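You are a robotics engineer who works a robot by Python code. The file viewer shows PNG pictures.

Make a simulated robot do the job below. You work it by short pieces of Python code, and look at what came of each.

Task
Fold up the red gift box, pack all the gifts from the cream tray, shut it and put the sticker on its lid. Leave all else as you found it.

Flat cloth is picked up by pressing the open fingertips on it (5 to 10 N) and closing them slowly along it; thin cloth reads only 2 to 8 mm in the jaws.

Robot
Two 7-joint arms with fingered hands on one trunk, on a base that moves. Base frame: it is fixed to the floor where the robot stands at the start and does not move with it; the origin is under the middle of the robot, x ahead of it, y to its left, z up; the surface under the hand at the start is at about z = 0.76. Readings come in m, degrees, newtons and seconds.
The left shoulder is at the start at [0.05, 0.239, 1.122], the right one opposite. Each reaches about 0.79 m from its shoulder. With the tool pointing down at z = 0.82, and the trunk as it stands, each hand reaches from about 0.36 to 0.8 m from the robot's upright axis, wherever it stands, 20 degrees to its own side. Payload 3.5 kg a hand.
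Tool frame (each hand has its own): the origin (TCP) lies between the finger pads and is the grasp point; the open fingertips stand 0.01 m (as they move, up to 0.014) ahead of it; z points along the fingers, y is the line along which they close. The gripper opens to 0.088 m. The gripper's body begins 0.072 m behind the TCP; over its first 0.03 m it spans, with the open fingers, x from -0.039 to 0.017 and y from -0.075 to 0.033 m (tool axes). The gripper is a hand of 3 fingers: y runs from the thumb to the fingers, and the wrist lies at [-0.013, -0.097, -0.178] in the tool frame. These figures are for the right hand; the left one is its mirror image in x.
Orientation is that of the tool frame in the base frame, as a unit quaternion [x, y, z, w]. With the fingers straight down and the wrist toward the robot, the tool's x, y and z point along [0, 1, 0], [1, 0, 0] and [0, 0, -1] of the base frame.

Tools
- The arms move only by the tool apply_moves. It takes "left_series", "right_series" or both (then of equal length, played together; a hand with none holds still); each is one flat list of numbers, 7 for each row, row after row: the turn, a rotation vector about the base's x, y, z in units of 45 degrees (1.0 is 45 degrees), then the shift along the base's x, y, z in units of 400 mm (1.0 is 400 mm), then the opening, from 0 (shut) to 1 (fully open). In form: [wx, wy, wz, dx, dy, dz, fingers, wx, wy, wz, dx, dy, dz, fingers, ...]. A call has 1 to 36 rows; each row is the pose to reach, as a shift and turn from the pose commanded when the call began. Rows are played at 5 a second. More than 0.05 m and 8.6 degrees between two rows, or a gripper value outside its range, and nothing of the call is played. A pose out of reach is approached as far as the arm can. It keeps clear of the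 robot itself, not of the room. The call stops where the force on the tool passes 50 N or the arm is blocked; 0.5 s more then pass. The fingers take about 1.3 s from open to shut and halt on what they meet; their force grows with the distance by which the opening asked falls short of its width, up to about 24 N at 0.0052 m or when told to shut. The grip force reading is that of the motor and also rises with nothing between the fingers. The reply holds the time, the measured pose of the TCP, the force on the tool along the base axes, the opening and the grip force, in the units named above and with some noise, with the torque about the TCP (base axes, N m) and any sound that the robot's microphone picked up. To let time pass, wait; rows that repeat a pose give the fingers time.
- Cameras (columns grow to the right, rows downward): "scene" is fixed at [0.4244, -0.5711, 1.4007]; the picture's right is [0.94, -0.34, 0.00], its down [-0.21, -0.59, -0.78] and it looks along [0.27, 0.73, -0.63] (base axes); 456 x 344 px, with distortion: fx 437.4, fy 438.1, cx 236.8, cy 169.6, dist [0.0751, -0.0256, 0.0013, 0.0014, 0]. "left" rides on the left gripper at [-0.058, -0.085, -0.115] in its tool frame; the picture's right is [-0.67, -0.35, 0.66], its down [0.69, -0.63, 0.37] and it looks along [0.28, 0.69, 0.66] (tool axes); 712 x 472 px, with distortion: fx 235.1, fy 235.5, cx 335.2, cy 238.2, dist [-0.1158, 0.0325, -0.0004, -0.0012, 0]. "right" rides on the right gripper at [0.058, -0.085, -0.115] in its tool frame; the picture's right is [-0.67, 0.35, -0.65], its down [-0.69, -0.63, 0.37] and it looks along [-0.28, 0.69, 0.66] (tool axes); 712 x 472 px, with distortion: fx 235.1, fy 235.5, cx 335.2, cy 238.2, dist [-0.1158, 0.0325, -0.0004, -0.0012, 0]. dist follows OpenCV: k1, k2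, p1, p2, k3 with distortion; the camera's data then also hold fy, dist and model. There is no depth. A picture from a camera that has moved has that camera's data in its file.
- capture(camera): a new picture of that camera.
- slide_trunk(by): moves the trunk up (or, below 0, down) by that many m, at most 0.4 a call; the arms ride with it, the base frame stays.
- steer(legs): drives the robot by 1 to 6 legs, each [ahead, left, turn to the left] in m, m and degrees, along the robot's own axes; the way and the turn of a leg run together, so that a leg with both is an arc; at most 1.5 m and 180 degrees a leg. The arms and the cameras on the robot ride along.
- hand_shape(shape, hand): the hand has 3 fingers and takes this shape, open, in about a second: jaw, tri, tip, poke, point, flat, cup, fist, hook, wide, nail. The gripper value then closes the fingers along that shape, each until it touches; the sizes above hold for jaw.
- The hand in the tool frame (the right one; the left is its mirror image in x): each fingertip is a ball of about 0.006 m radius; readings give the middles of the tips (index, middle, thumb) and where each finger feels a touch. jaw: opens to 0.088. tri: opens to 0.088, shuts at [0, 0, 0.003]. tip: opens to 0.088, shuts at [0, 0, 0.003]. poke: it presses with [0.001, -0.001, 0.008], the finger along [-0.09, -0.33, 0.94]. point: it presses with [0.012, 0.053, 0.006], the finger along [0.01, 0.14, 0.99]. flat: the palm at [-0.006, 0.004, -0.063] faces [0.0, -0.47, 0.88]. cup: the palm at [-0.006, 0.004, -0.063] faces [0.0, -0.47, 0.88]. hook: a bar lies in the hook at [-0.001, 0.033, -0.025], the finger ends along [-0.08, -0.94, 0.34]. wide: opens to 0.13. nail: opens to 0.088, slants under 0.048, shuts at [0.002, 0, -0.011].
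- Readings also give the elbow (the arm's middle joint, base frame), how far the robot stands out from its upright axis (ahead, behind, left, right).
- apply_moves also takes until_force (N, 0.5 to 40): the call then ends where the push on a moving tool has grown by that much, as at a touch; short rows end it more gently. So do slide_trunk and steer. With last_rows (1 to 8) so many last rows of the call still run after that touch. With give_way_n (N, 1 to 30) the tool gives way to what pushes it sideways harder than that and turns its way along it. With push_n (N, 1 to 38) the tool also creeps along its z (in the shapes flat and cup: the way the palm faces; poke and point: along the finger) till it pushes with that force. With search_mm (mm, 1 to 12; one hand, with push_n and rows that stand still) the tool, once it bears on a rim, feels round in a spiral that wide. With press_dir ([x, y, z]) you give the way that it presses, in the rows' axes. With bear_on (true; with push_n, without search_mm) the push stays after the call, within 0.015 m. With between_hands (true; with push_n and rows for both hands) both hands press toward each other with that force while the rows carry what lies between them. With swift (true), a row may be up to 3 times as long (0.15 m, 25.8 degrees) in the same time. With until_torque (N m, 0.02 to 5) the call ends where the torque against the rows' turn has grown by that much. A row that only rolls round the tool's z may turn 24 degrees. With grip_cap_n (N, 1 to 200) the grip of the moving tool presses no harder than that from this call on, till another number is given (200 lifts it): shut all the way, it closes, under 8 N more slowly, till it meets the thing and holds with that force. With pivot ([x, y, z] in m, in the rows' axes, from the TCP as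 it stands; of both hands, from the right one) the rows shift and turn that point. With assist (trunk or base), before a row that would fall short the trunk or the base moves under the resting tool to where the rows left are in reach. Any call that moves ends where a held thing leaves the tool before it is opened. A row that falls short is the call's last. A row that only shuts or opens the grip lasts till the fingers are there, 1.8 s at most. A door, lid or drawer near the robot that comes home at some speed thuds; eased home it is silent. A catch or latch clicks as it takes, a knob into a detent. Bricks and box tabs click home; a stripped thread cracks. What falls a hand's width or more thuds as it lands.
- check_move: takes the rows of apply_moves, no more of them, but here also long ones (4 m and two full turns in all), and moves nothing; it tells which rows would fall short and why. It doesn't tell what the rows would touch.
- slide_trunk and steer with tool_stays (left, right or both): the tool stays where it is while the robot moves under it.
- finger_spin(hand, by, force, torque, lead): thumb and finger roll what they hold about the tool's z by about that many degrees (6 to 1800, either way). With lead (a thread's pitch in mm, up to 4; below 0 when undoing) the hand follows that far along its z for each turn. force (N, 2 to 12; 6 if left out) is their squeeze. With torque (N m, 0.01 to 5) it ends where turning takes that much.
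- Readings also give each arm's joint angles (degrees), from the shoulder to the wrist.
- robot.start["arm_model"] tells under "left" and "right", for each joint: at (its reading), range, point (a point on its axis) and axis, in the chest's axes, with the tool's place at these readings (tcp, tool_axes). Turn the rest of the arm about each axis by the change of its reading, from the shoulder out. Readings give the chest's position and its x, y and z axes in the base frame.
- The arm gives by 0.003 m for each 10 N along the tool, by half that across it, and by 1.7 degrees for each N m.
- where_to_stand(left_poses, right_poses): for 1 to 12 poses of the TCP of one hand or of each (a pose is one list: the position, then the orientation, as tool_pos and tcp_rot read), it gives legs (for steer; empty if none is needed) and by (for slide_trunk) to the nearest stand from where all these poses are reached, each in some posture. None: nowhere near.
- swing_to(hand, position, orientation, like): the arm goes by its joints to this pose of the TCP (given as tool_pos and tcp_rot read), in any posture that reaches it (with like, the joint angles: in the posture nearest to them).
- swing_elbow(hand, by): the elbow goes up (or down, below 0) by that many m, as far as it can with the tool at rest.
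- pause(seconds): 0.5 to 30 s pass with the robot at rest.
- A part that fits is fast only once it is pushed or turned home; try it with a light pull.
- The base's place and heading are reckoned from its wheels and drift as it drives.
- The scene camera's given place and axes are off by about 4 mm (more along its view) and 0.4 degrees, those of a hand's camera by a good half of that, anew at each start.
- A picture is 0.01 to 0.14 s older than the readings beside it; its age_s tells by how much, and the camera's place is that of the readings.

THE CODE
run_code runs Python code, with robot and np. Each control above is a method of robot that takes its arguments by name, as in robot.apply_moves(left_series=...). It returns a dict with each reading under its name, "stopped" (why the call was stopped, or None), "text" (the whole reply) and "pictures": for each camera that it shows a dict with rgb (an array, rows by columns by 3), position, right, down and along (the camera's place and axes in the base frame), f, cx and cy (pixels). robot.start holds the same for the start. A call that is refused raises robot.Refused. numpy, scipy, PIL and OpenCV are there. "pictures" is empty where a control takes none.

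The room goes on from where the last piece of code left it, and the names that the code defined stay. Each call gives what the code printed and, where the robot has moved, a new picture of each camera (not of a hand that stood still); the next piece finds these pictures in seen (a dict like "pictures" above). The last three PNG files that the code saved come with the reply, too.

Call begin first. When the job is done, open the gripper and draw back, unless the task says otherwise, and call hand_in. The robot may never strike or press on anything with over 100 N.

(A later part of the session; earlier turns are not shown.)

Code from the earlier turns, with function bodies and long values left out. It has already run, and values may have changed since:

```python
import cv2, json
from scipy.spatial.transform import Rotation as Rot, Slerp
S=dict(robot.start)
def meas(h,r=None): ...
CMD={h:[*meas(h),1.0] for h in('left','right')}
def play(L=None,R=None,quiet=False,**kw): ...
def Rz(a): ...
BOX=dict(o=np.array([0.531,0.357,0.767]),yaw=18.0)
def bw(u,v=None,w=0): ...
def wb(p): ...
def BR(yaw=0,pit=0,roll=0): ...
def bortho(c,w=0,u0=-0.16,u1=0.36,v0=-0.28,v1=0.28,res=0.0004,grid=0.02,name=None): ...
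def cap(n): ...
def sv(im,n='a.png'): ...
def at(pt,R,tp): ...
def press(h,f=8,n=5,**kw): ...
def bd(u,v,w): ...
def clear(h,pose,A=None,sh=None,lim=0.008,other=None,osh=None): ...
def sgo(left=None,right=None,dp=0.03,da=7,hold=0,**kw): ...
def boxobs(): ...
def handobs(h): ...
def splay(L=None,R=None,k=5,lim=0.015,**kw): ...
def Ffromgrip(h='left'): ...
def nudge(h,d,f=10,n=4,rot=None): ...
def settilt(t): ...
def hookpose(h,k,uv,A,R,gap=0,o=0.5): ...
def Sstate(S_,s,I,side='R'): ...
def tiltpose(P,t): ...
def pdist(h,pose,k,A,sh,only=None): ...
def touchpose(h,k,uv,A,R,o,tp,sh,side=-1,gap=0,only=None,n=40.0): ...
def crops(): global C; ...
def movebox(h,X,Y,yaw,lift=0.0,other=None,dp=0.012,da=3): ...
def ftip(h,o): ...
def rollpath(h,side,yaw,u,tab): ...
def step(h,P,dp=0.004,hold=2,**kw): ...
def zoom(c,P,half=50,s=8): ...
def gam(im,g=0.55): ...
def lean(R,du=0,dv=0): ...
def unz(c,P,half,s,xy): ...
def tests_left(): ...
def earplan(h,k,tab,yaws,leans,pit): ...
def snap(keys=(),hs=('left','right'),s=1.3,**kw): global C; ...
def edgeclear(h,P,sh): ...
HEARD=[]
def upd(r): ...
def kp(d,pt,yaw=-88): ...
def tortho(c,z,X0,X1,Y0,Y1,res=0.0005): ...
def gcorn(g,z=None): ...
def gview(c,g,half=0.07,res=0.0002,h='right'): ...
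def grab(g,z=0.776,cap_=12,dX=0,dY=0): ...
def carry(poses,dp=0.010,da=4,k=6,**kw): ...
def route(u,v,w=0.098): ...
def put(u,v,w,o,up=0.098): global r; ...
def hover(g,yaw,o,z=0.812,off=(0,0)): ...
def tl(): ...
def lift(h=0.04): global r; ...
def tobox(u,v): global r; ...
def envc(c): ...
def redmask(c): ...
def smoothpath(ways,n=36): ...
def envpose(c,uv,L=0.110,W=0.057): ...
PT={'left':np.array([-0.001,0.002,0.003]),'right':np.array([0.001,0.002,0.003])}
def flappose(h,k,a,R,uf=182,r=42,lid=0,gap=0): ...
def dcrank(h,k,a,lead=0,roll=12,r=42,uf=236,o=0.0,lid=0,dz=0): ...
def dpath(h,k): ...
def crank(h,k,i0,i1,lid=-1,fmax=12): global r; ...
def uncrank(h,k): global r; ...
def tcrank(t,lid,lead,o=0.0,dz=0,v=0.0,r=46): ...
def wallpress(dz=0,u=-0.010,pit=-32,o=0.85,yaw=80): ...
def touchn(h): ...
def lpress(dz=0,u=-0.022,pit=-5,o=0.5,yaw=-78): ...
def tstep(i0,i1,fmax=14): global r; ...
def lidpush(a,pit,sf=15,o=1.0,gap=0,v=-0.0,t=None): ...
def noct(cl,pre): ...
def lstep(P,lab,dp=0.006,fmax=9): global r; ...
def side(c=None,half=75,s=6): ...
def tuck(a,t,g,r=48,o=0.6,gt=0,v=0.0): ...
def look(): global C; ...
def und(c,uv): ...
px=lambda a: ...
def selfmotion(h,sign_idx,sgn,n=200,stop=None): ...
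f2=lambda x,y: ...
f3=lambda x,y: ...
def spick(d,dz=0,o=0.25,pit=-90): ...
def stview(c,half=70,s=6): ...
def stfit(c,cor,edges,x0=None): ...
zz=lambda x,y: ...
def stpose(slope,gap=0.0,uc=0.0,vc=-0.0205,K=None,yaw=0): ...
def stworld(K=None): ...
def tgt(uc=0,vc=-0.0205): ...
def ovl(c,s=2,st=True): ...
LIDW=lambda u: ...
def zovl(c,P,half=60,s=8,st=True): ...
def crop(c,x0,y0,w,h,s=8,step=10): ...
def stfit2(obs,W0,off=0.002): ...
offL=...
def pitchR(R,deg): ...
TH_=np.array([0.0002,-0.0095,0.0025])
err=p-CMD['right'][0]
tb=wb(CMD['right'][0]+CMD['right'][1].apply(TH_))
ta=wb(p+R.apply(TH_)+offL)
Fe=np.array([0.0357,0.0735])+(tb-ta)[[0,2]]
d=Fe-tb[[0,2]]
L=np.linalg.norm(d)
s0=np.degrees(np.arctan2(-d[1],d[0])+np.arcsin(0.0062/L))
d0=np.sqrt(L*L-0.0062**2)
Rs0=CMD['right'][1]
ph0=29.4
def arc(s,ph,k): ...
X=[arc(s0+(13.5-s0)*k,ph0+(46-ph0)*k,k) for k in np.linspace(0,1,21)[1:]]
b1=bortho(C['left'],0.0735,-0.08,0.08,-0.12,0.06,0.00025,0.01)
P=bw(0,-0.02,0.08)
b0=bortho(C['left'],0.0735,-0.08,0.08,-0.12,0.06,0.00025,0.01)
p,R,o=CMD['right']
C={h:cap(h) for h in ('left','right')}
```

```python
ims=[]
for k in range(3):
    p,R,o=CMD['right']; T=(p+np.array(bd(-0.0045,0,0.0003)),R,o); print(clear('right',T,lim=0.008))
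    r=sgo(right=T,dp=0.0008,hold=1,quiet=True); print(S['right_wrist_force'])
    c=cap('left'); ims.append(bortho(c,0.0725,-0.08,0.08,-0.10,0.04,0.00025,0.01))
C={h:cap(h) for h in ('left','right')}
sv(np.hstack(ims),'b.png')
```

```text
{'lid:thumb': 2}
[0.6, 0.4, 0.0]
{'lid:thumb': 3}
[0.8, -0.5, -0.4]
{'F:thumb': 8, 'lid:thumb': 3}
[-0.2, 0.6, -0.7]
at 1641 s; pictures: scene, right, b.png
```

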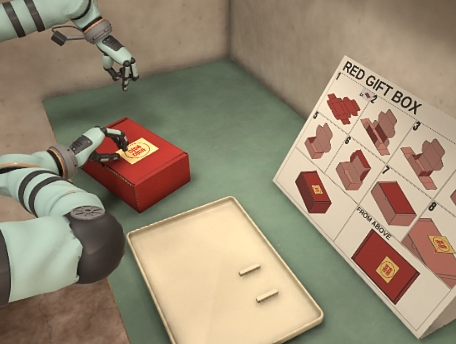

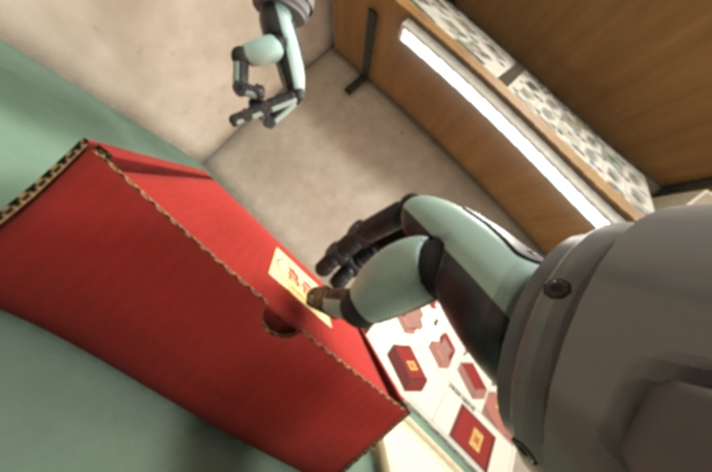

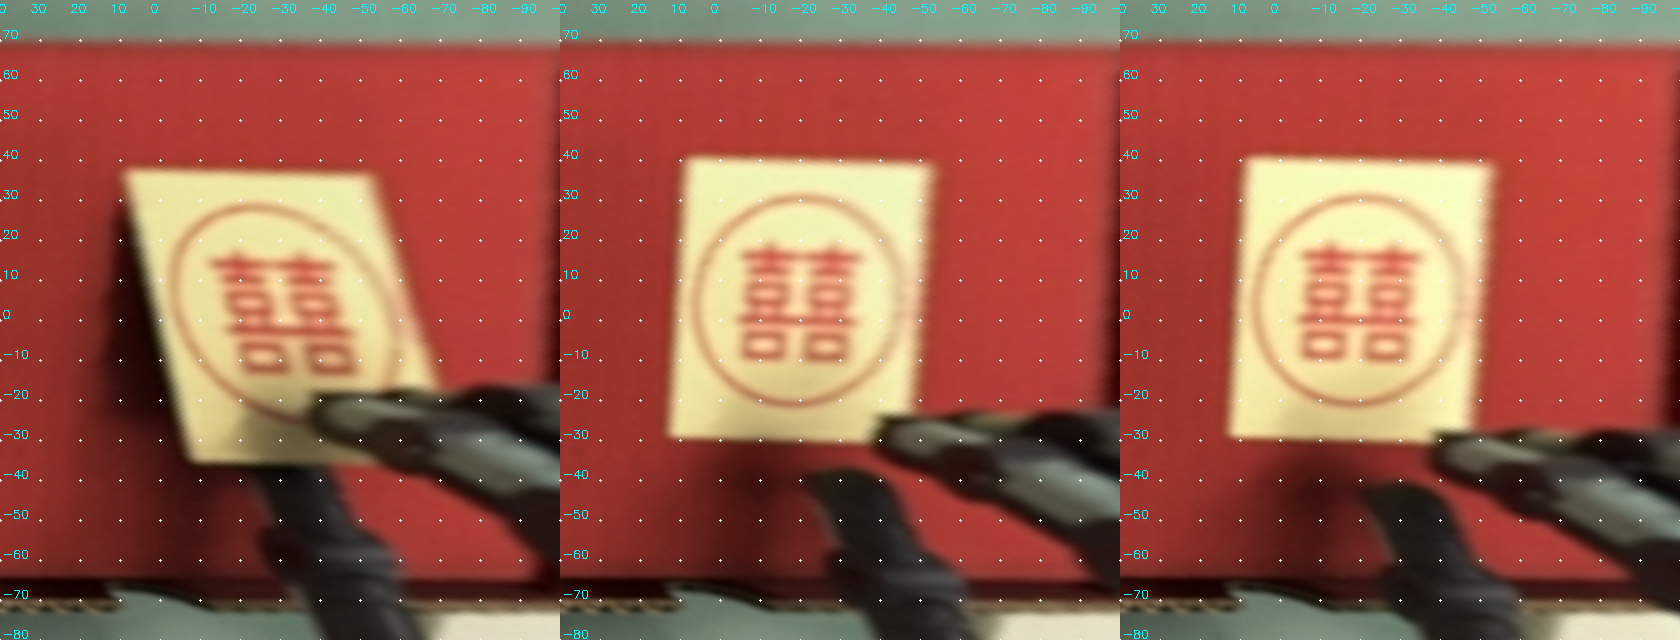

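```python
p,R,o=CMD['right']
T=(p+np.array(bd(-0.01,0,0.025)),R,o); r=sgo(right=T,dp=0.005,quiet=True)
T=(bw(-0.03,-0.13,0.17),BR(10,-25),0.1); print(clear('right',T,lim=0.02)); r=sgo(right=T,dp=0.015,da=4,hold=1)
Tl=(bw(0.07,0.07,0.12),BR(-70),1.0); print(clear('left',Tl,sh='poke',other=tuple(CMD['right']),lim=0.02)); r=sgo(left=Tl,hold=2)
C={h:cap(h) for h in ('left','right','scene')}
sv(bortho(C['left'],0.0725,-0.1,0.1,-0.15,0.15,0.00025,0.01),'a.png')
sv(bortho(C['right'],0.0725,-0.1,0.1,-0.15,0.15,0.00025,0.01),'b.png')
sv(crop(C['scene'],340,215,90,100,10),'c.png')
```

```text
{}
t=1646.2 stop=None
 r p=[0.5071, 0.1065, 0.9345] F=[0.5, 0.5, -0.5] M=[0.03, 0.04, -0.01] op=0.0104 gf=0.0 elb=[0.3971, -0.2886, 1.1108]
  right joints allow a turn about the tool's z of: [60.0, -50.0] | stops so far: 2
{'right': (0.188, 0.62)}
{}
t=1648.1 stop=None
 l p=[0.4985, 0.3324, 0.8822] F=[-0.6, -0.2, 0.0] M=[0.0, -0.01, -0.01] op=0.0 gf=0.0 elb=[0.1412, 0.3966, 1.0325]
  left joints allow a turn about the tool's z of: [20.0, -140.0] | stops so far: 2
{'left': (0.207, 0.191)}
at 1648 s; pictures: scene, right, left, a.png, b.png, c.png
```

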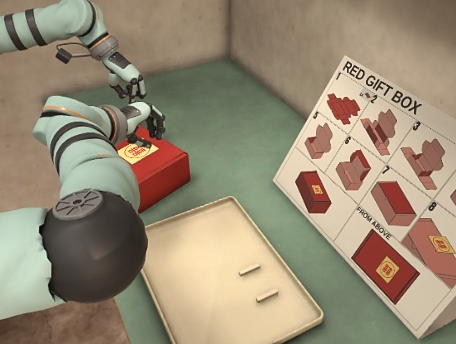

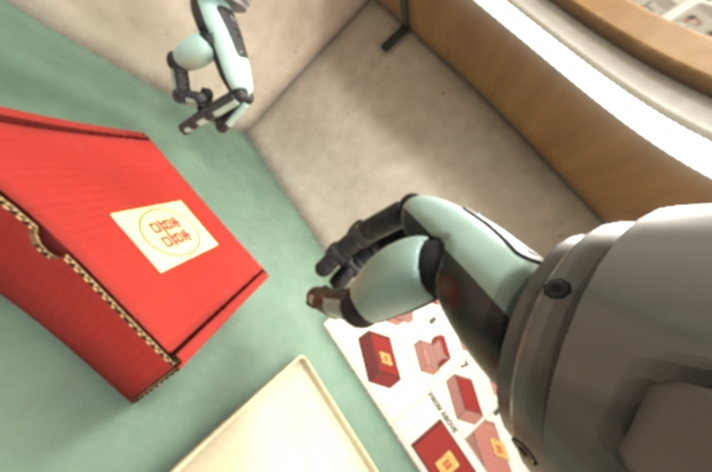

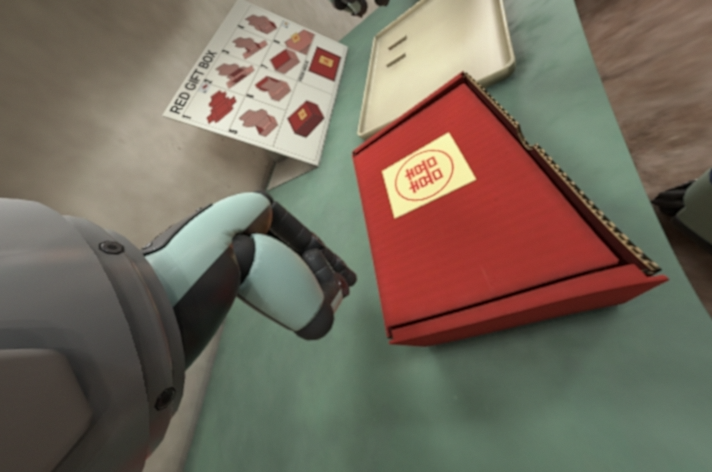

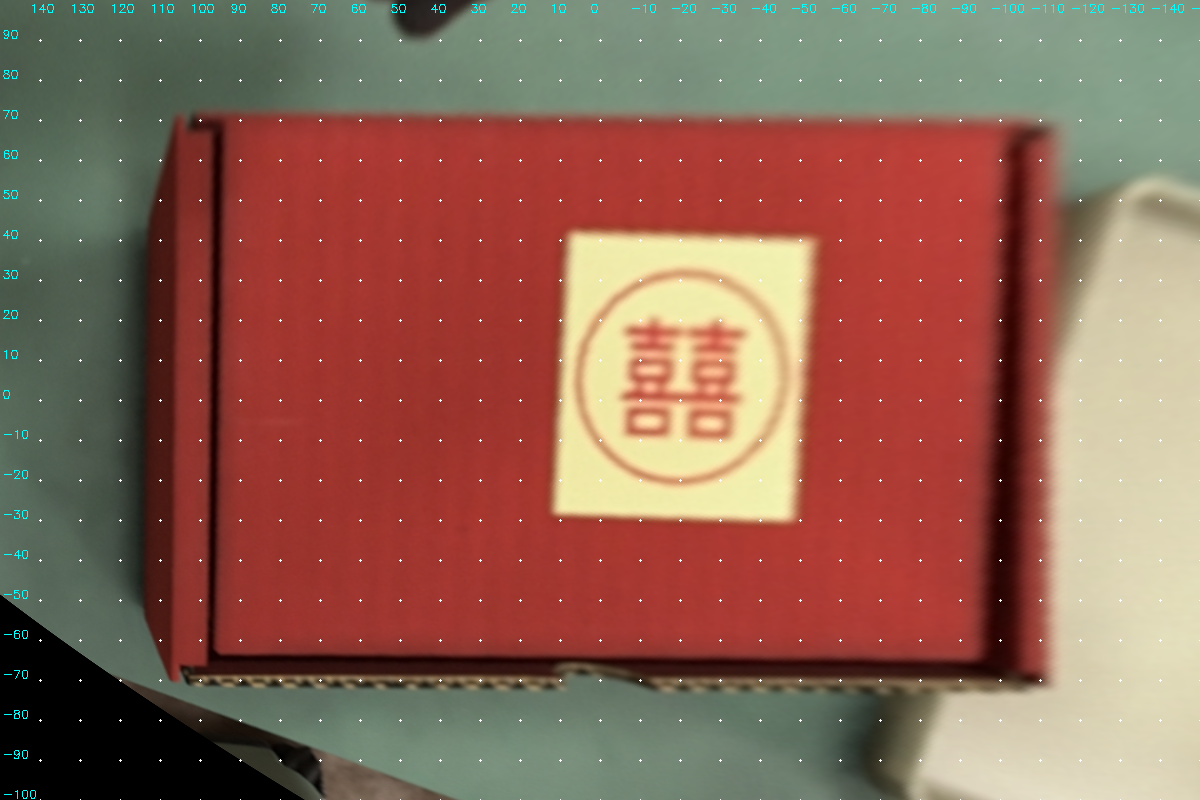

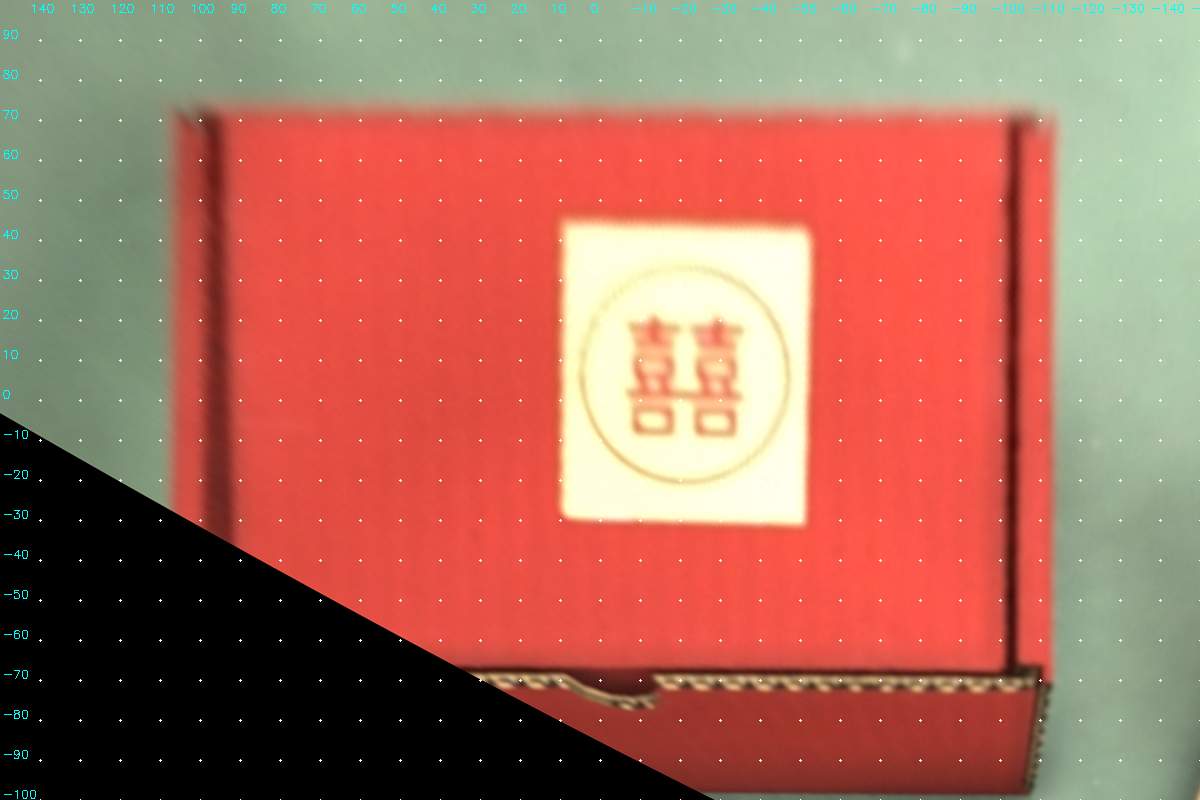

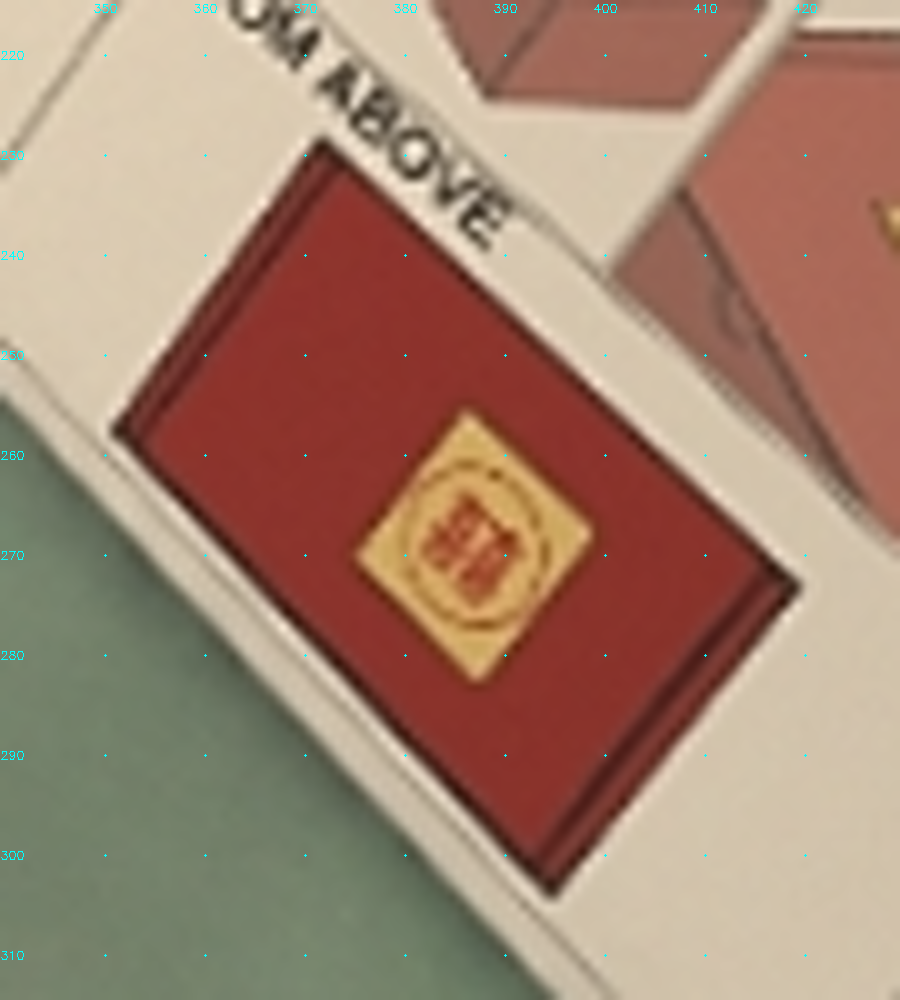

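```python
def stmeas(c,show=None):
    res=0.00025; im=bortho(c,0.0728,-0.06,0.07,-0.08,0.04,res,0)
    f=im.astype(float); m=((f[...,1]/(f[...,0]+1)>0.68)&(f[...,0]>120)).astype(np.uint8)
    cs,_=cv2.findContours(m,cv2.RETR_EXTERNAL,cv2.CHAIN_APPROX_NONE); k=max(cs,key=cv2.contourArea)
    (x,y),(w,h),a=cv2.minAreaRect(k)
    return dict(u=round(70-y*res*1000,1),v=round(40-x*res*1000,1),size=(round(w*res*1000,1),round(h*res*1000,1)),ang=round(a,1))
print(stmeas(C['left']),stmeas(C['right']))
Rl=BR(-70)
T=(at(bw(0.0055,-0.0205,0.0725+0.006+0.008),Rl,PT['left']),Rl,1.0); print(clear('left',T,sh='poke',other=tuple(CMD['right']),lim=0.02))
r=sgo(left=(T[0]+[0,0,0.02],Rl,1.0),dp=0.015,quiet=True)
r=sgo(left=T,dp=0.005,hold=2); print(S['left_fingertips'])
C={h:cap(h) for h in ('left','right')}
sv(np.hstack([zovl(C['left'],P,70,7,False),zovl(C['right'],P,70,7,False)]),'a.png')
p,R=meas('left'); print(wb(p+R.apply(PT['left']))*1000); print(stmeas(C['left']),stmeas(C['right']))
```

```text
{'u': 5.9, 'v': -20.4, 'size': (62.0, 71.9), 'ang': 2.9} {'u': 6.5, 'v': -21.2, 'size': (62.0, 74.6), 'ang': 1.2}
{'lid:index': 9}
t=1652.0 stop=None
 l p=[0.4823, 0.2246, 0.8525] F=[0.6, -0.2, 0.4] M=[0.03, -0.01, 0.02] op=0.0 gf=0.2 elb=[0.1448, 0.3921, 1.0132]
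  left joints allow a turn about the tool's z of: [50.0, -110.0] | stops so far: 2
{'left': (0.174, 0.197)}
[[-0.0014, 0.001, 0.0024], [0.0085, -0.0033, -0.0399], [-0.0052, -0.0015, -0.0342]]
[  3.34032695 -20.52538268  86.00464971]
{'u': 2.2, 'v': -19.2, 'size': (60.3, 66.2), 'ang': 2.3} {'u': 10.6, 'v': -21.4, 'size': (61.4, 83.1), 'ang': 1.0}
at 1652 s; pictures: scene, left, a.png
```

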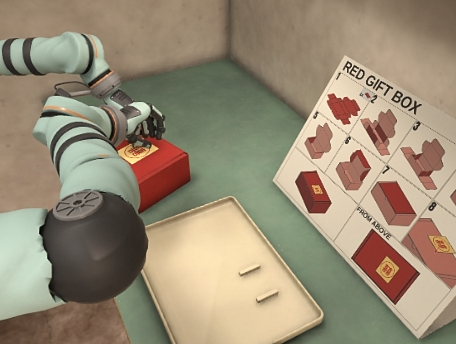

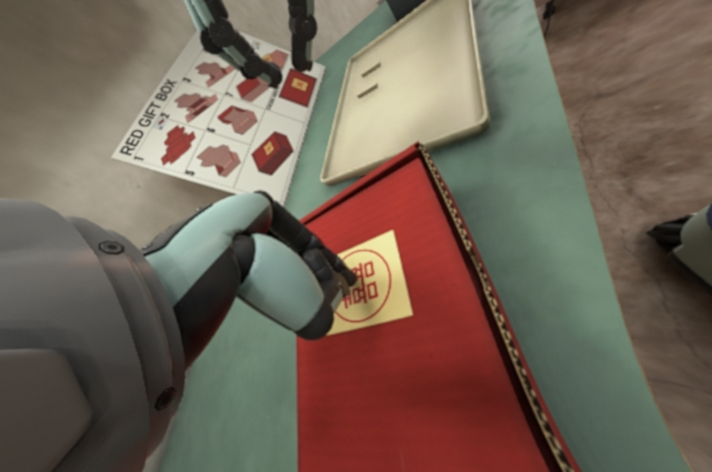

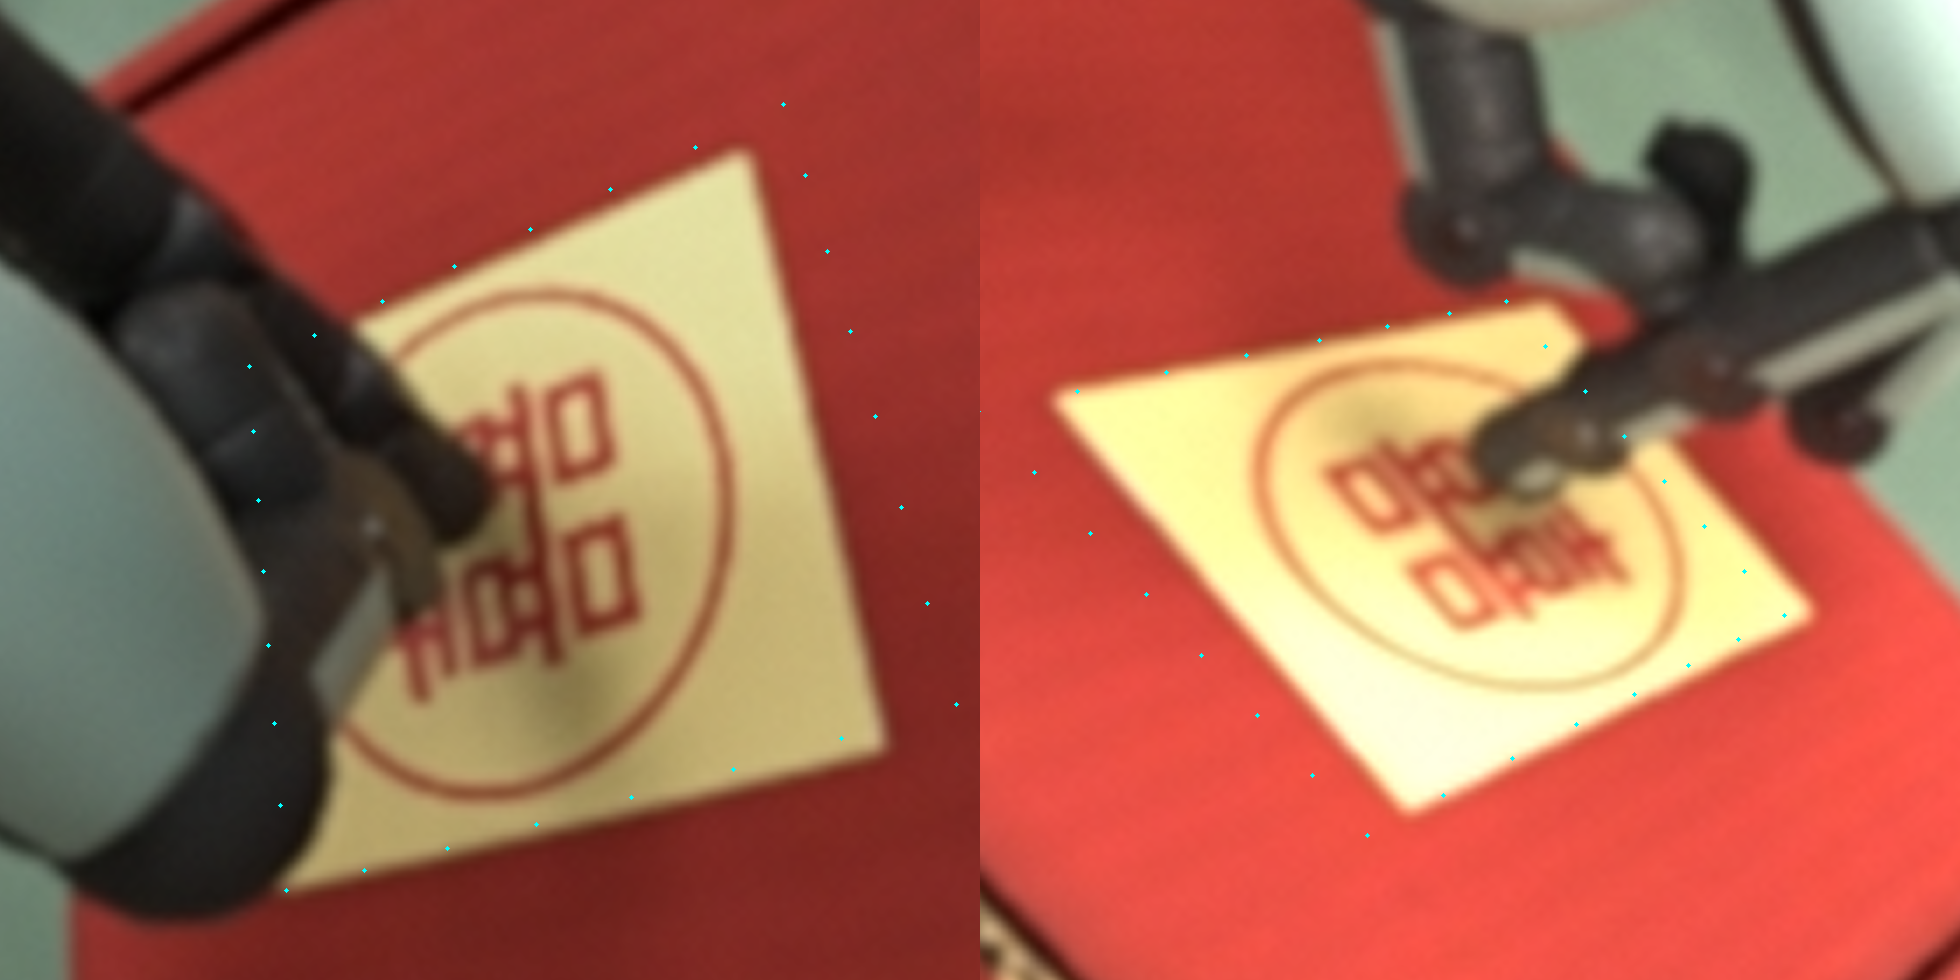

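```python
def ltip():
    p,R=meas('left'); return (wb(p+R.apply(PT['left']))*1000).round(1)
p,R,o=CMD['left']; r=sgo(left=(p+np.array(bd(0.001,0,-0.004)),R,o),dp=0.001,hold=1,quiet=True); print(ltip(),'left_touch' in r['text'])
for k in range(9):
    p,R,o=CMD['left']; r=play(L=[(p+[0,0,-0.0008],R,o)]*4,quiet=True)
    t='left_touch' in r['text']; print(ltip(),S.get('left_mean force'),t, S.get('left_touch') if t else '')
    if t or S['left_mean force'][2]>0.6: break
print(r['text'][:900])
```

```text
[  5.  -21.9  81.8] False
[  3.7 -21.2  80.8] [-0.19, 0.25, -0.56] False 
[  3.1 -19.7  81.3] [0.38, 0.09, -0.13] False 
[  2.4 -20.9  79.6] [-0.06, 0.44, 0.25] False 
[  3.2 -20.9  77.5] [0.0, -0.16, -0.1] False 
[  2.8 -19.8  77.1] [-0.05, 0.28, 0.04] False 
[  3.3 -21.6  75.6] [0.27, -0.06, 0.12] False 
[  3.8 -21.4  75.4] [-0.08, -0.13, 1.12] True [[-0.0041, 0.004, 0.0095], None, None]
t: 1659.9
left_tool_pos: [0.4831, 0.224, 0.8419]
left_tcp_rot: [0.911, 0.413, -0.001, 0.001]
left_wrist_force: [-0.5, -1.2, 1.2]
left_mean force: [-0.08, -0.13, 1.12]
left_moment: [-0.02, 0.0, 0.03]
left_opening: 0.0
left_finger_force: 0.0
left_shape: poke
left_fingertips: [[-0.0022, 0.0003, 0.003], [0.0085, -0.0033, -0.0399], [-0.0052, -0.0015, -0.0342]]
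left_touch: [[-0.0041, 0.004, 0.0095], -, -]
left_joint angles: [79.6, 37.7, -54.6, 72.7, 103.2, -70.3, -0.2]
left_elbow: [0.141, 0.3893, 1.007]
right_tool_pos: [0.5069, 0.106, 0.9342]
right_tcp_rot: [0.425, 0.88, 0.193, 0.093]
right_wrist_force: [-1.0, 1.0, 0.5]
right_mean force: [-0.17, 0.29, -0.19]
right_moment: [0.01, 0.0, 0.02]
right_opening: 0.0104
right_finger_force: 0.1
right_shape: jaw
right_fingertips: [[0.0056, 0.0099, 0.0027], [-0.0087, 0.011, 0.0029], [0.0, -0.0098, 0.0018]]
right_joint angles: [95.5, 59.4, -81.3, 115.6, 46
at 1660 s; pictures: scene, left
```

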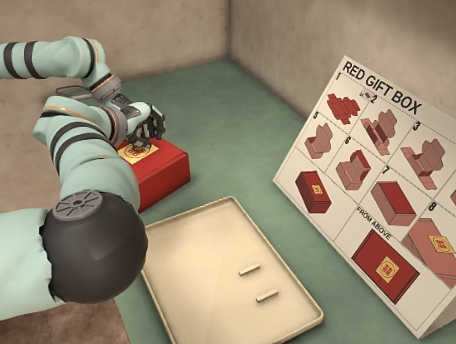

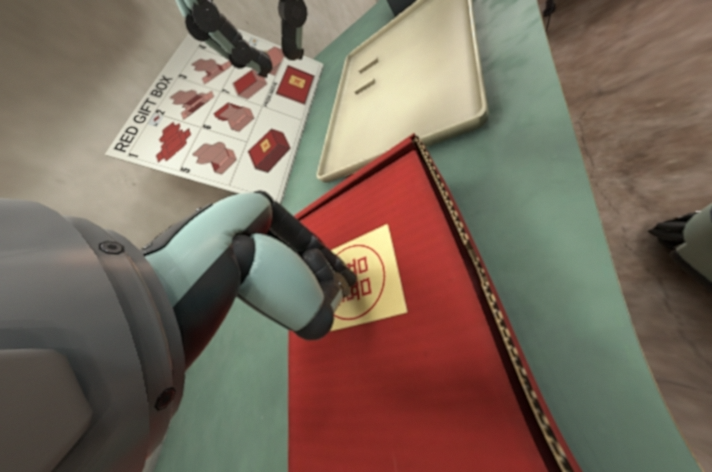

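```python
cR0=cap('right')
p,R,o=CMD['left']; r=sgo(left=(p+np.array(bd(-0.0055,-0.001,0)),R,o),dp=0.0007,hold=3); print(ltip(),S['left_mean force'])
C={h:cap(h) for h in ('left','right')}
sv(np.hstack([bortho(c,0.0725,-0.08,0.08,-0.12,0.06,0.00025,0.01) for c in (cR0,C['right'])]),'b.png')
sv(bortho(C['left'],0.0725,-0.1,0.1,-0.15,0.15,0.00025,0.01),'a.png')
```

```text
t=1662.5 stop=None
 l p=[0.4767, 0.2213, 0.8432] F=[-0.3, 0.4, -0.8] M=[-0.01, 0.02, 0.02] op=0.0 gf=0.1 elb=[0.138, 0.3912, 1.0081]
  left joints allow a turn about the tool's z of: [50.0, -110.0] | stops so far: 2
{'left': (0.165, 0.196)}
[ -3.2 -20.7  76.7] [-0.02, 0.04, 0.09]
at 1663 s; pictures: scene, left, b.png, a.png
```

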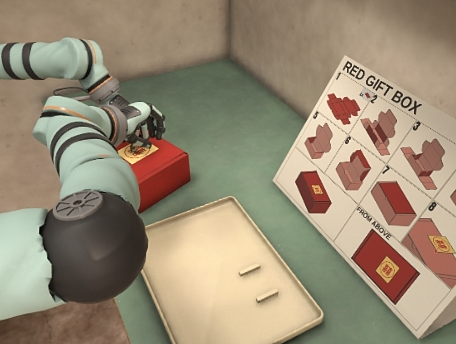

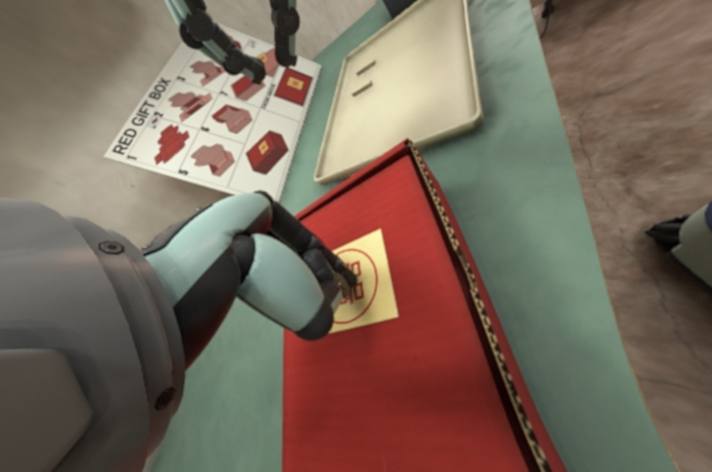

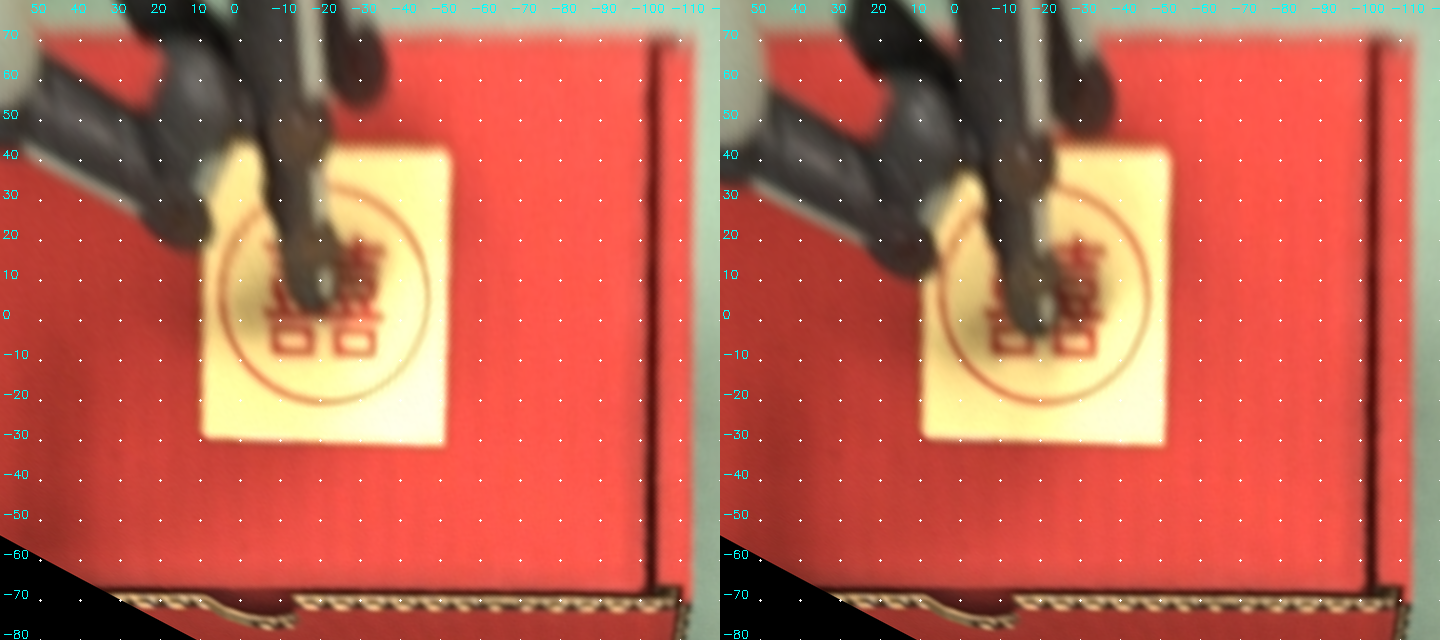

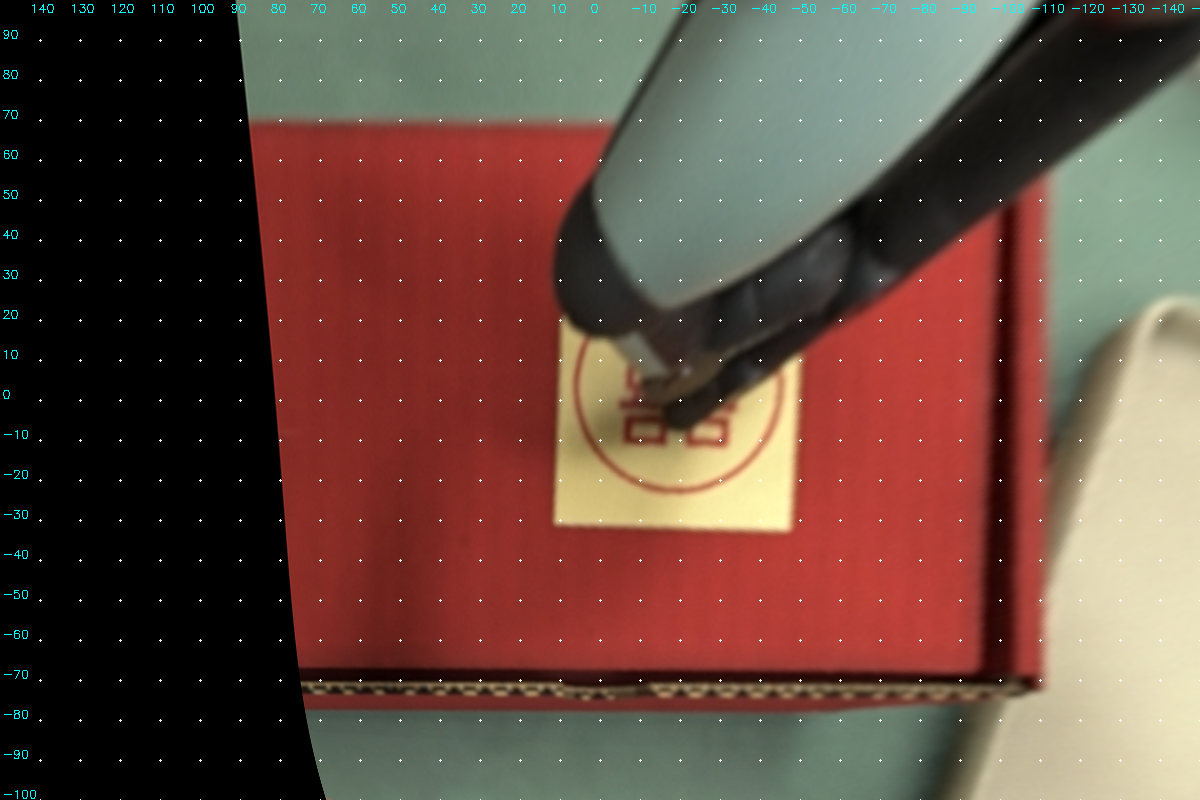

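```python
cs=cap('scene')
src=und(cs,[(371.8,228.0),(419.7,273.2),(394.7,304.4),(350.4,257.3)]).astype(np.float32)
H=cv2.getPerspectiveTransform(src[:,:2],np.float32([(71,109.5),(71,-109.5),(-71,-109.5),(-71,109.5)]))
q=cv2.perspectiveTransform(und(cs,[(386.2,255.2),(399,267.8),(387.2,283),(375,270.2)])[None,:,:2].astype(np.float32),H)[0]; print(q.round(1),q.mean(0))
p,R,o=CMD['left']; r=sgo(left=(p+[0,0,0.003],R,o),dp=0.002,quiet=True)
r=sgo(left=(p+np.array(bd(0.009,0.001,0.003)),R,o),dp=0.003,hold=1,quiet=True)
r=sgo(left=(p+np.array(bd(0.009,0.001,0.0005)),R,o),dp=0.001,hold=2,quiet=True); print(ltip(),S['left_mean force'])
cR0=cap('right')
p,R,o=CMD['left']
X=[(p,R,o)]*6+[(p+k*np.array(bd(-0.005,-0.001,0)),R,o) for k in np.linspace(0,1,9)[1:]]; X+=[X[-1]]*3
r=play(L=X,push_n=1.2,press_dir=[0,0,-1]); print(ltip(),S['left_mean force'])
C={h:cap(h) for h in ('left','right')}
sv(np.hstack([bortho(c,0.0725,-0.08,0.08,-0.12,0.06,0.00025,0.01) for c in (cR0,C['right'])]),'b.png')
```

```text
[[ 34.4  10.3]
 [ 34.1 -48.8]
 [-36.2 -48.9]
 [-35.7   9.7]] [ -0.8587761 -19.426456 ]
[  5.  -20.8  78. ] [0.2, -0.21, 0.27]
t=1669.0 stop=None
 l p=[0.4812, 0.2226, 0.8452] F=[0.3, -0.3, 0.4] M=[0.0, -0.01, 0.01] op=0.0 gf=0.1 elb=[0.1423, 0.3893, 1.0073]
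  left joints allow a turn about the tool's z of: [50.0, -110.0] | stops so far: 2
[  1.4 -21.8  78.7] [0.18, -0.04, 1.06]
at 1669 s; pictures: scene, b.png
```

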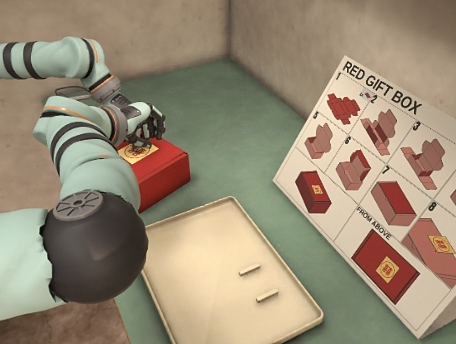

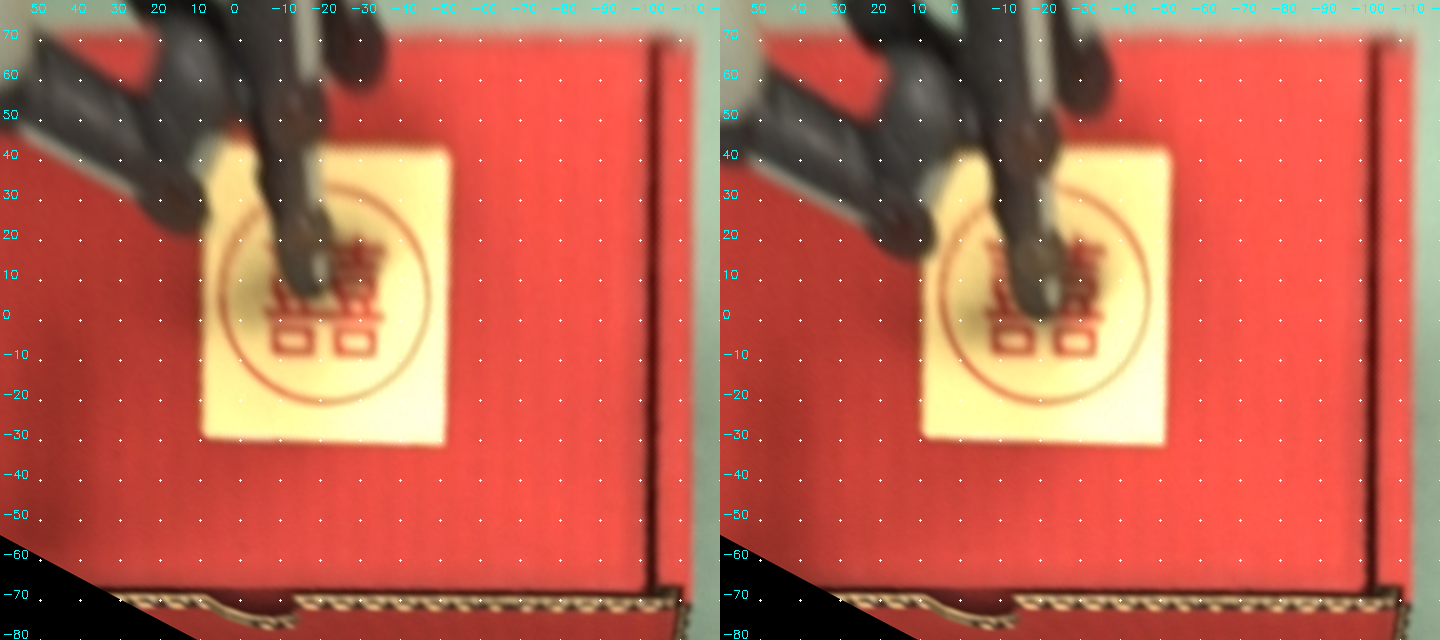

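```python
p,R,o=CMD['left']; r=sgo(left=(p+[0,0,0.004],R,o),dp=0.002,quiet=True)
def over(u,v,h): return (at(bw(u+0.002,v,0.076+h),Rl,PT['left']),Rl,1.0)
r=sgo(left=over(0.0045,-0.0205,0.005),dp=0.003,quiet=True); r=sgo(left=over(0.0045,-0.0205,0.0),dp=0.0015,hold=1,quiet=True)
r=press('left',4,8,press_dir=[0,0,-1]); print(ltip(),S['left_mean force'])
r=press('left',8,12,press_dir=[0,0,-1]); print(ltip(),S['left_mean force'])
r=robot.pause(seconds=1.5); upd(r); print(ltip(),S['left_mean force'])
C={h:cap(h) for h in ('left','right')}
sv(cv2.resize(np.ascontiguousarray(C['right']['rgb']),None,fx=2,fy=2,interpolation=cv2.INTER_CUBIC),'a.png'); print(HEARD[-3:])
```

```text
t=1673.7 stop=None
 l p=[0.4853, 0.2247, 0.8443] F=[-0.4, -1.3, 3.9] M=[-0.01, 0.0, 0.0] op=0.0 gf=0.0 elb=[0.146, 0.3878, 1.0064]
  left_touch: [[-0.0037, 0.0032, 0.0089], -, -] | left joints allow a turn about the tool's z of: [40.0, -110.0] | stops so far: 2
[  6.  -21.9  77.8] [-0.18, -0.26, 3.99]
t=1676.6 stop=None
 l p=[0.4851, 0.2249, 0.8438] F=[-0.8, -0.1, 7.4] M=[-0.01, 0.02, 0.0] op=0.0 gf=0.1 elb=[0.1442, 0.3849, 1.0044]
  left_touch: [[-0.0036, 0.0022, 0.0098], -, -] | left joints allow a turn about the tool's z of: [40.0, -110.0] | stops so far: 2
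[  5.9 -21.6  77.3] [0.56, 0.68, 7.5]
[  5.9 -21.5  77.7] [-1.11, -0.25, 8.38]
[(962.4, 'heard: click, click, click, click'), (963.8, 'heard: click, click'), (1376.9, 'heard: click, click, click, click')]
at 1678 s; pictures: scene, left, a.png
```

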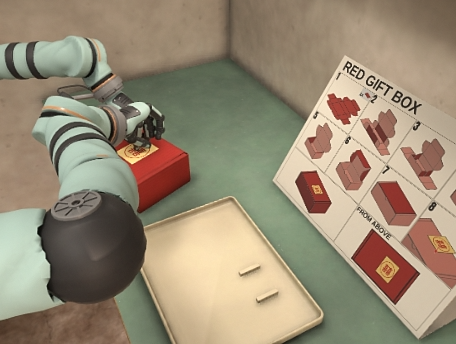

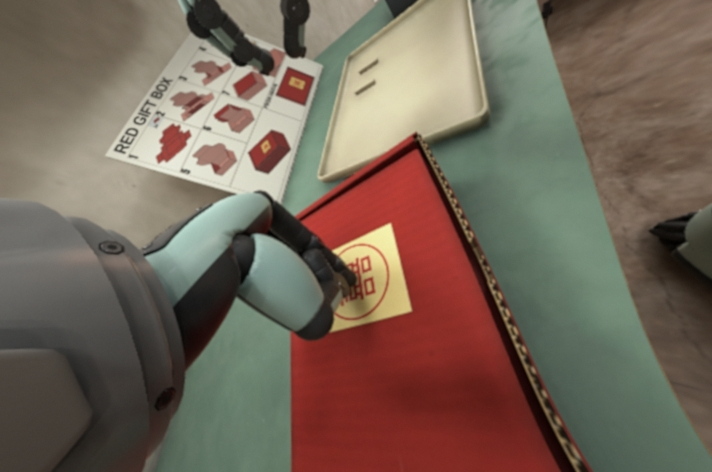

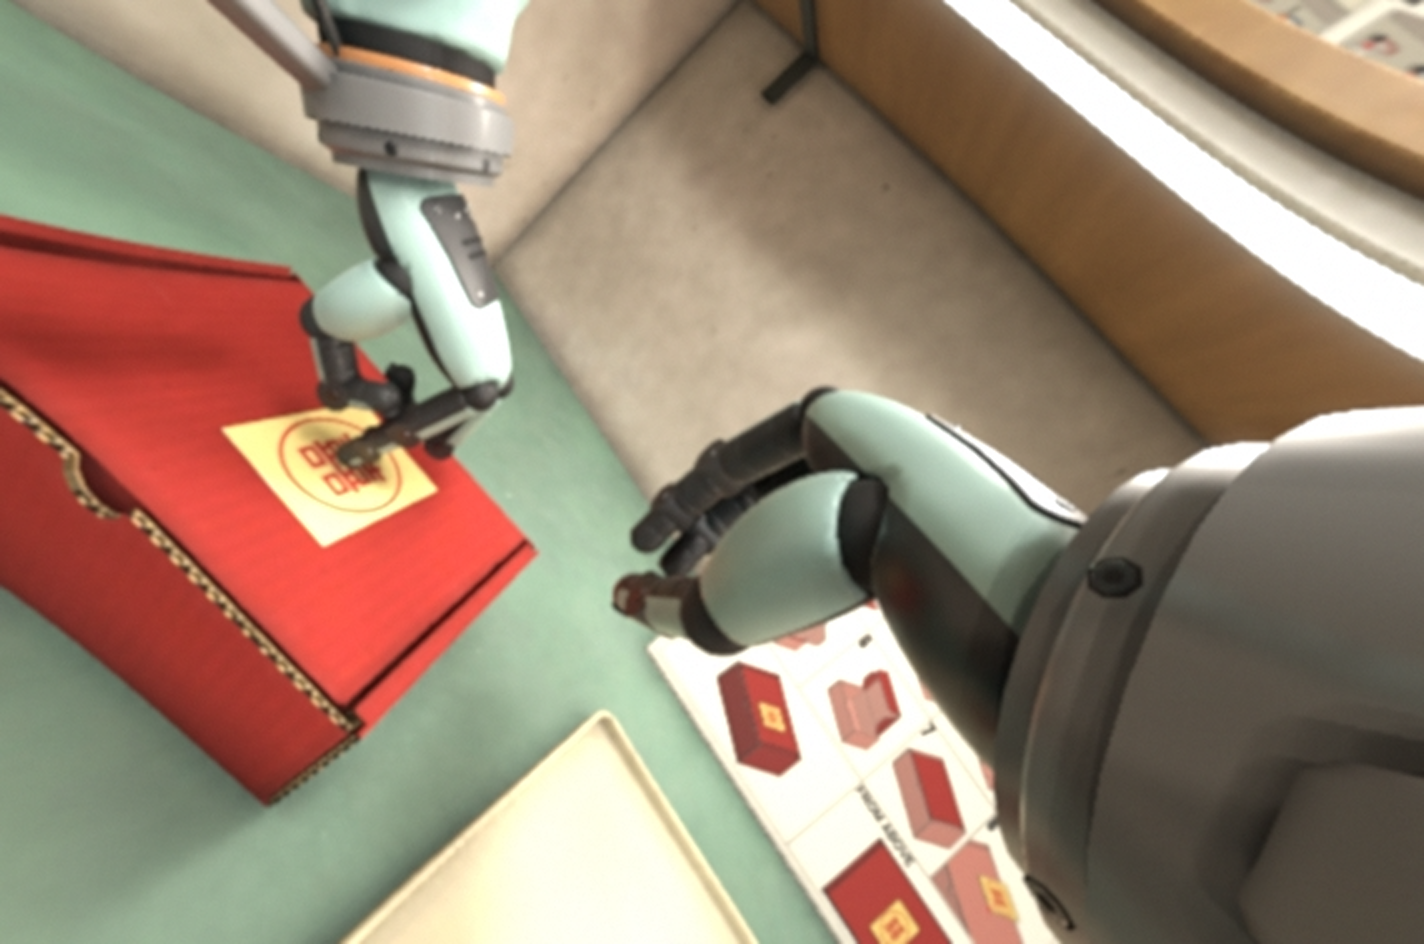

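```python
def liftl(h=0.010):
    p,R=meas('left'); CMD['left']=[p,Rl if np.degrees((R*Rl.inv()).magnitude())<0.01 else R,1.0] if False else CMD['left']
    p,R,o=CMD['left']; return sgo(left=(p+[0,0,h],R,o),dp=0.003,quiet=True)
print('cmd',wb(CMD['left'][0]+CMD['left'][1].apply(PT['left']))*1000)
liftl(0.012); print(ltip(),S['left_wrist_force'])
for du,dv in[(0.024,0.019),(0.024,-0.019),(-0.024,-0.019),(-0.024,0.019)]:
    u,v=0.0045+du,-0.0205+dv; dz=0.03*du
    T=over(u,v,0.010+dz); cl=clear('left',T,sh='poke',other=tuple(CMD['right']),lim=0.003); print(cl)
    assert all(x>8 for k,x in cl.items() if k.startswith('other'))
    sgo(left=T,dp=0.012,quiet=True); sgo(left=over(u,v,0.002+dz),dp=0.002,hold=1,quiet=True)
    r=press('left',6,12,press_dir=[0,0,-1],quiet=True); print((du,dv),ltip(),S['left_mean force'],r['stopped'])
    liftl(0.012)
r=sgo(left=(bw(0.03,0.03,0.125),Rl,1.0),dp=0.012,hold=1)
C={h:cap(h) for h in ('left','right')}
print(stmeas(C['left']),stmeas(C['right']))
sv(bortho(C['left'],0.0725,-0.1,0.1,-0.15,0.15,0.00025,0.01),'a.png')
sv(bortho(C['right'],0.0725,-0.1,0.1,-0.15,0.15,0.00025,0.01),'b.png')
```

```text
cmd [  5.933322   -21.6083006   77.30896136]
[  5.9 -20.6  85.7] [-0.3, -0.2, 0.0]
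{}
(0.024, 0.019) [30.9 -0.7 76.3] [0.83, -0.34, 5.72] None
{}
(0.024, -0.019) [ 30.4 -39.8  77.3] [-0.03, 0.39, 5.92] None
{}
(-0.024, -0.019) [-19.3 -40.2  76.1] [-0.43, -0.08, 5.59] None
{}
(-0.024, 0.019) [-16.5  -1.1  75.8] [0.98, -0.1, 5.91] None
t=1708.0 stop=None
 l p=[0.4829, 0.2814, 0.8849] F=[-0.9, 0.6, -0.5] M=[0.02, -0.01, 0.0] op=0.0 gf=0.0 elb=[0.1328, 0.4055, 1.0301]
  left joints allow a turn about the tool's z of: [40.0, -150.0] | stops so far: 2
{'left': (0.207, 0.181)}
{'u': 5.0, 'v': -19.8, 'size': (61.4, 72.5), 'ang': 2.5} {'u': 4.7, 'v': -21.9, 'size': (61.5, 73.8), 'ang': 1.2}
at 1708 s; pictures: scene, left, a.png, b.png
```

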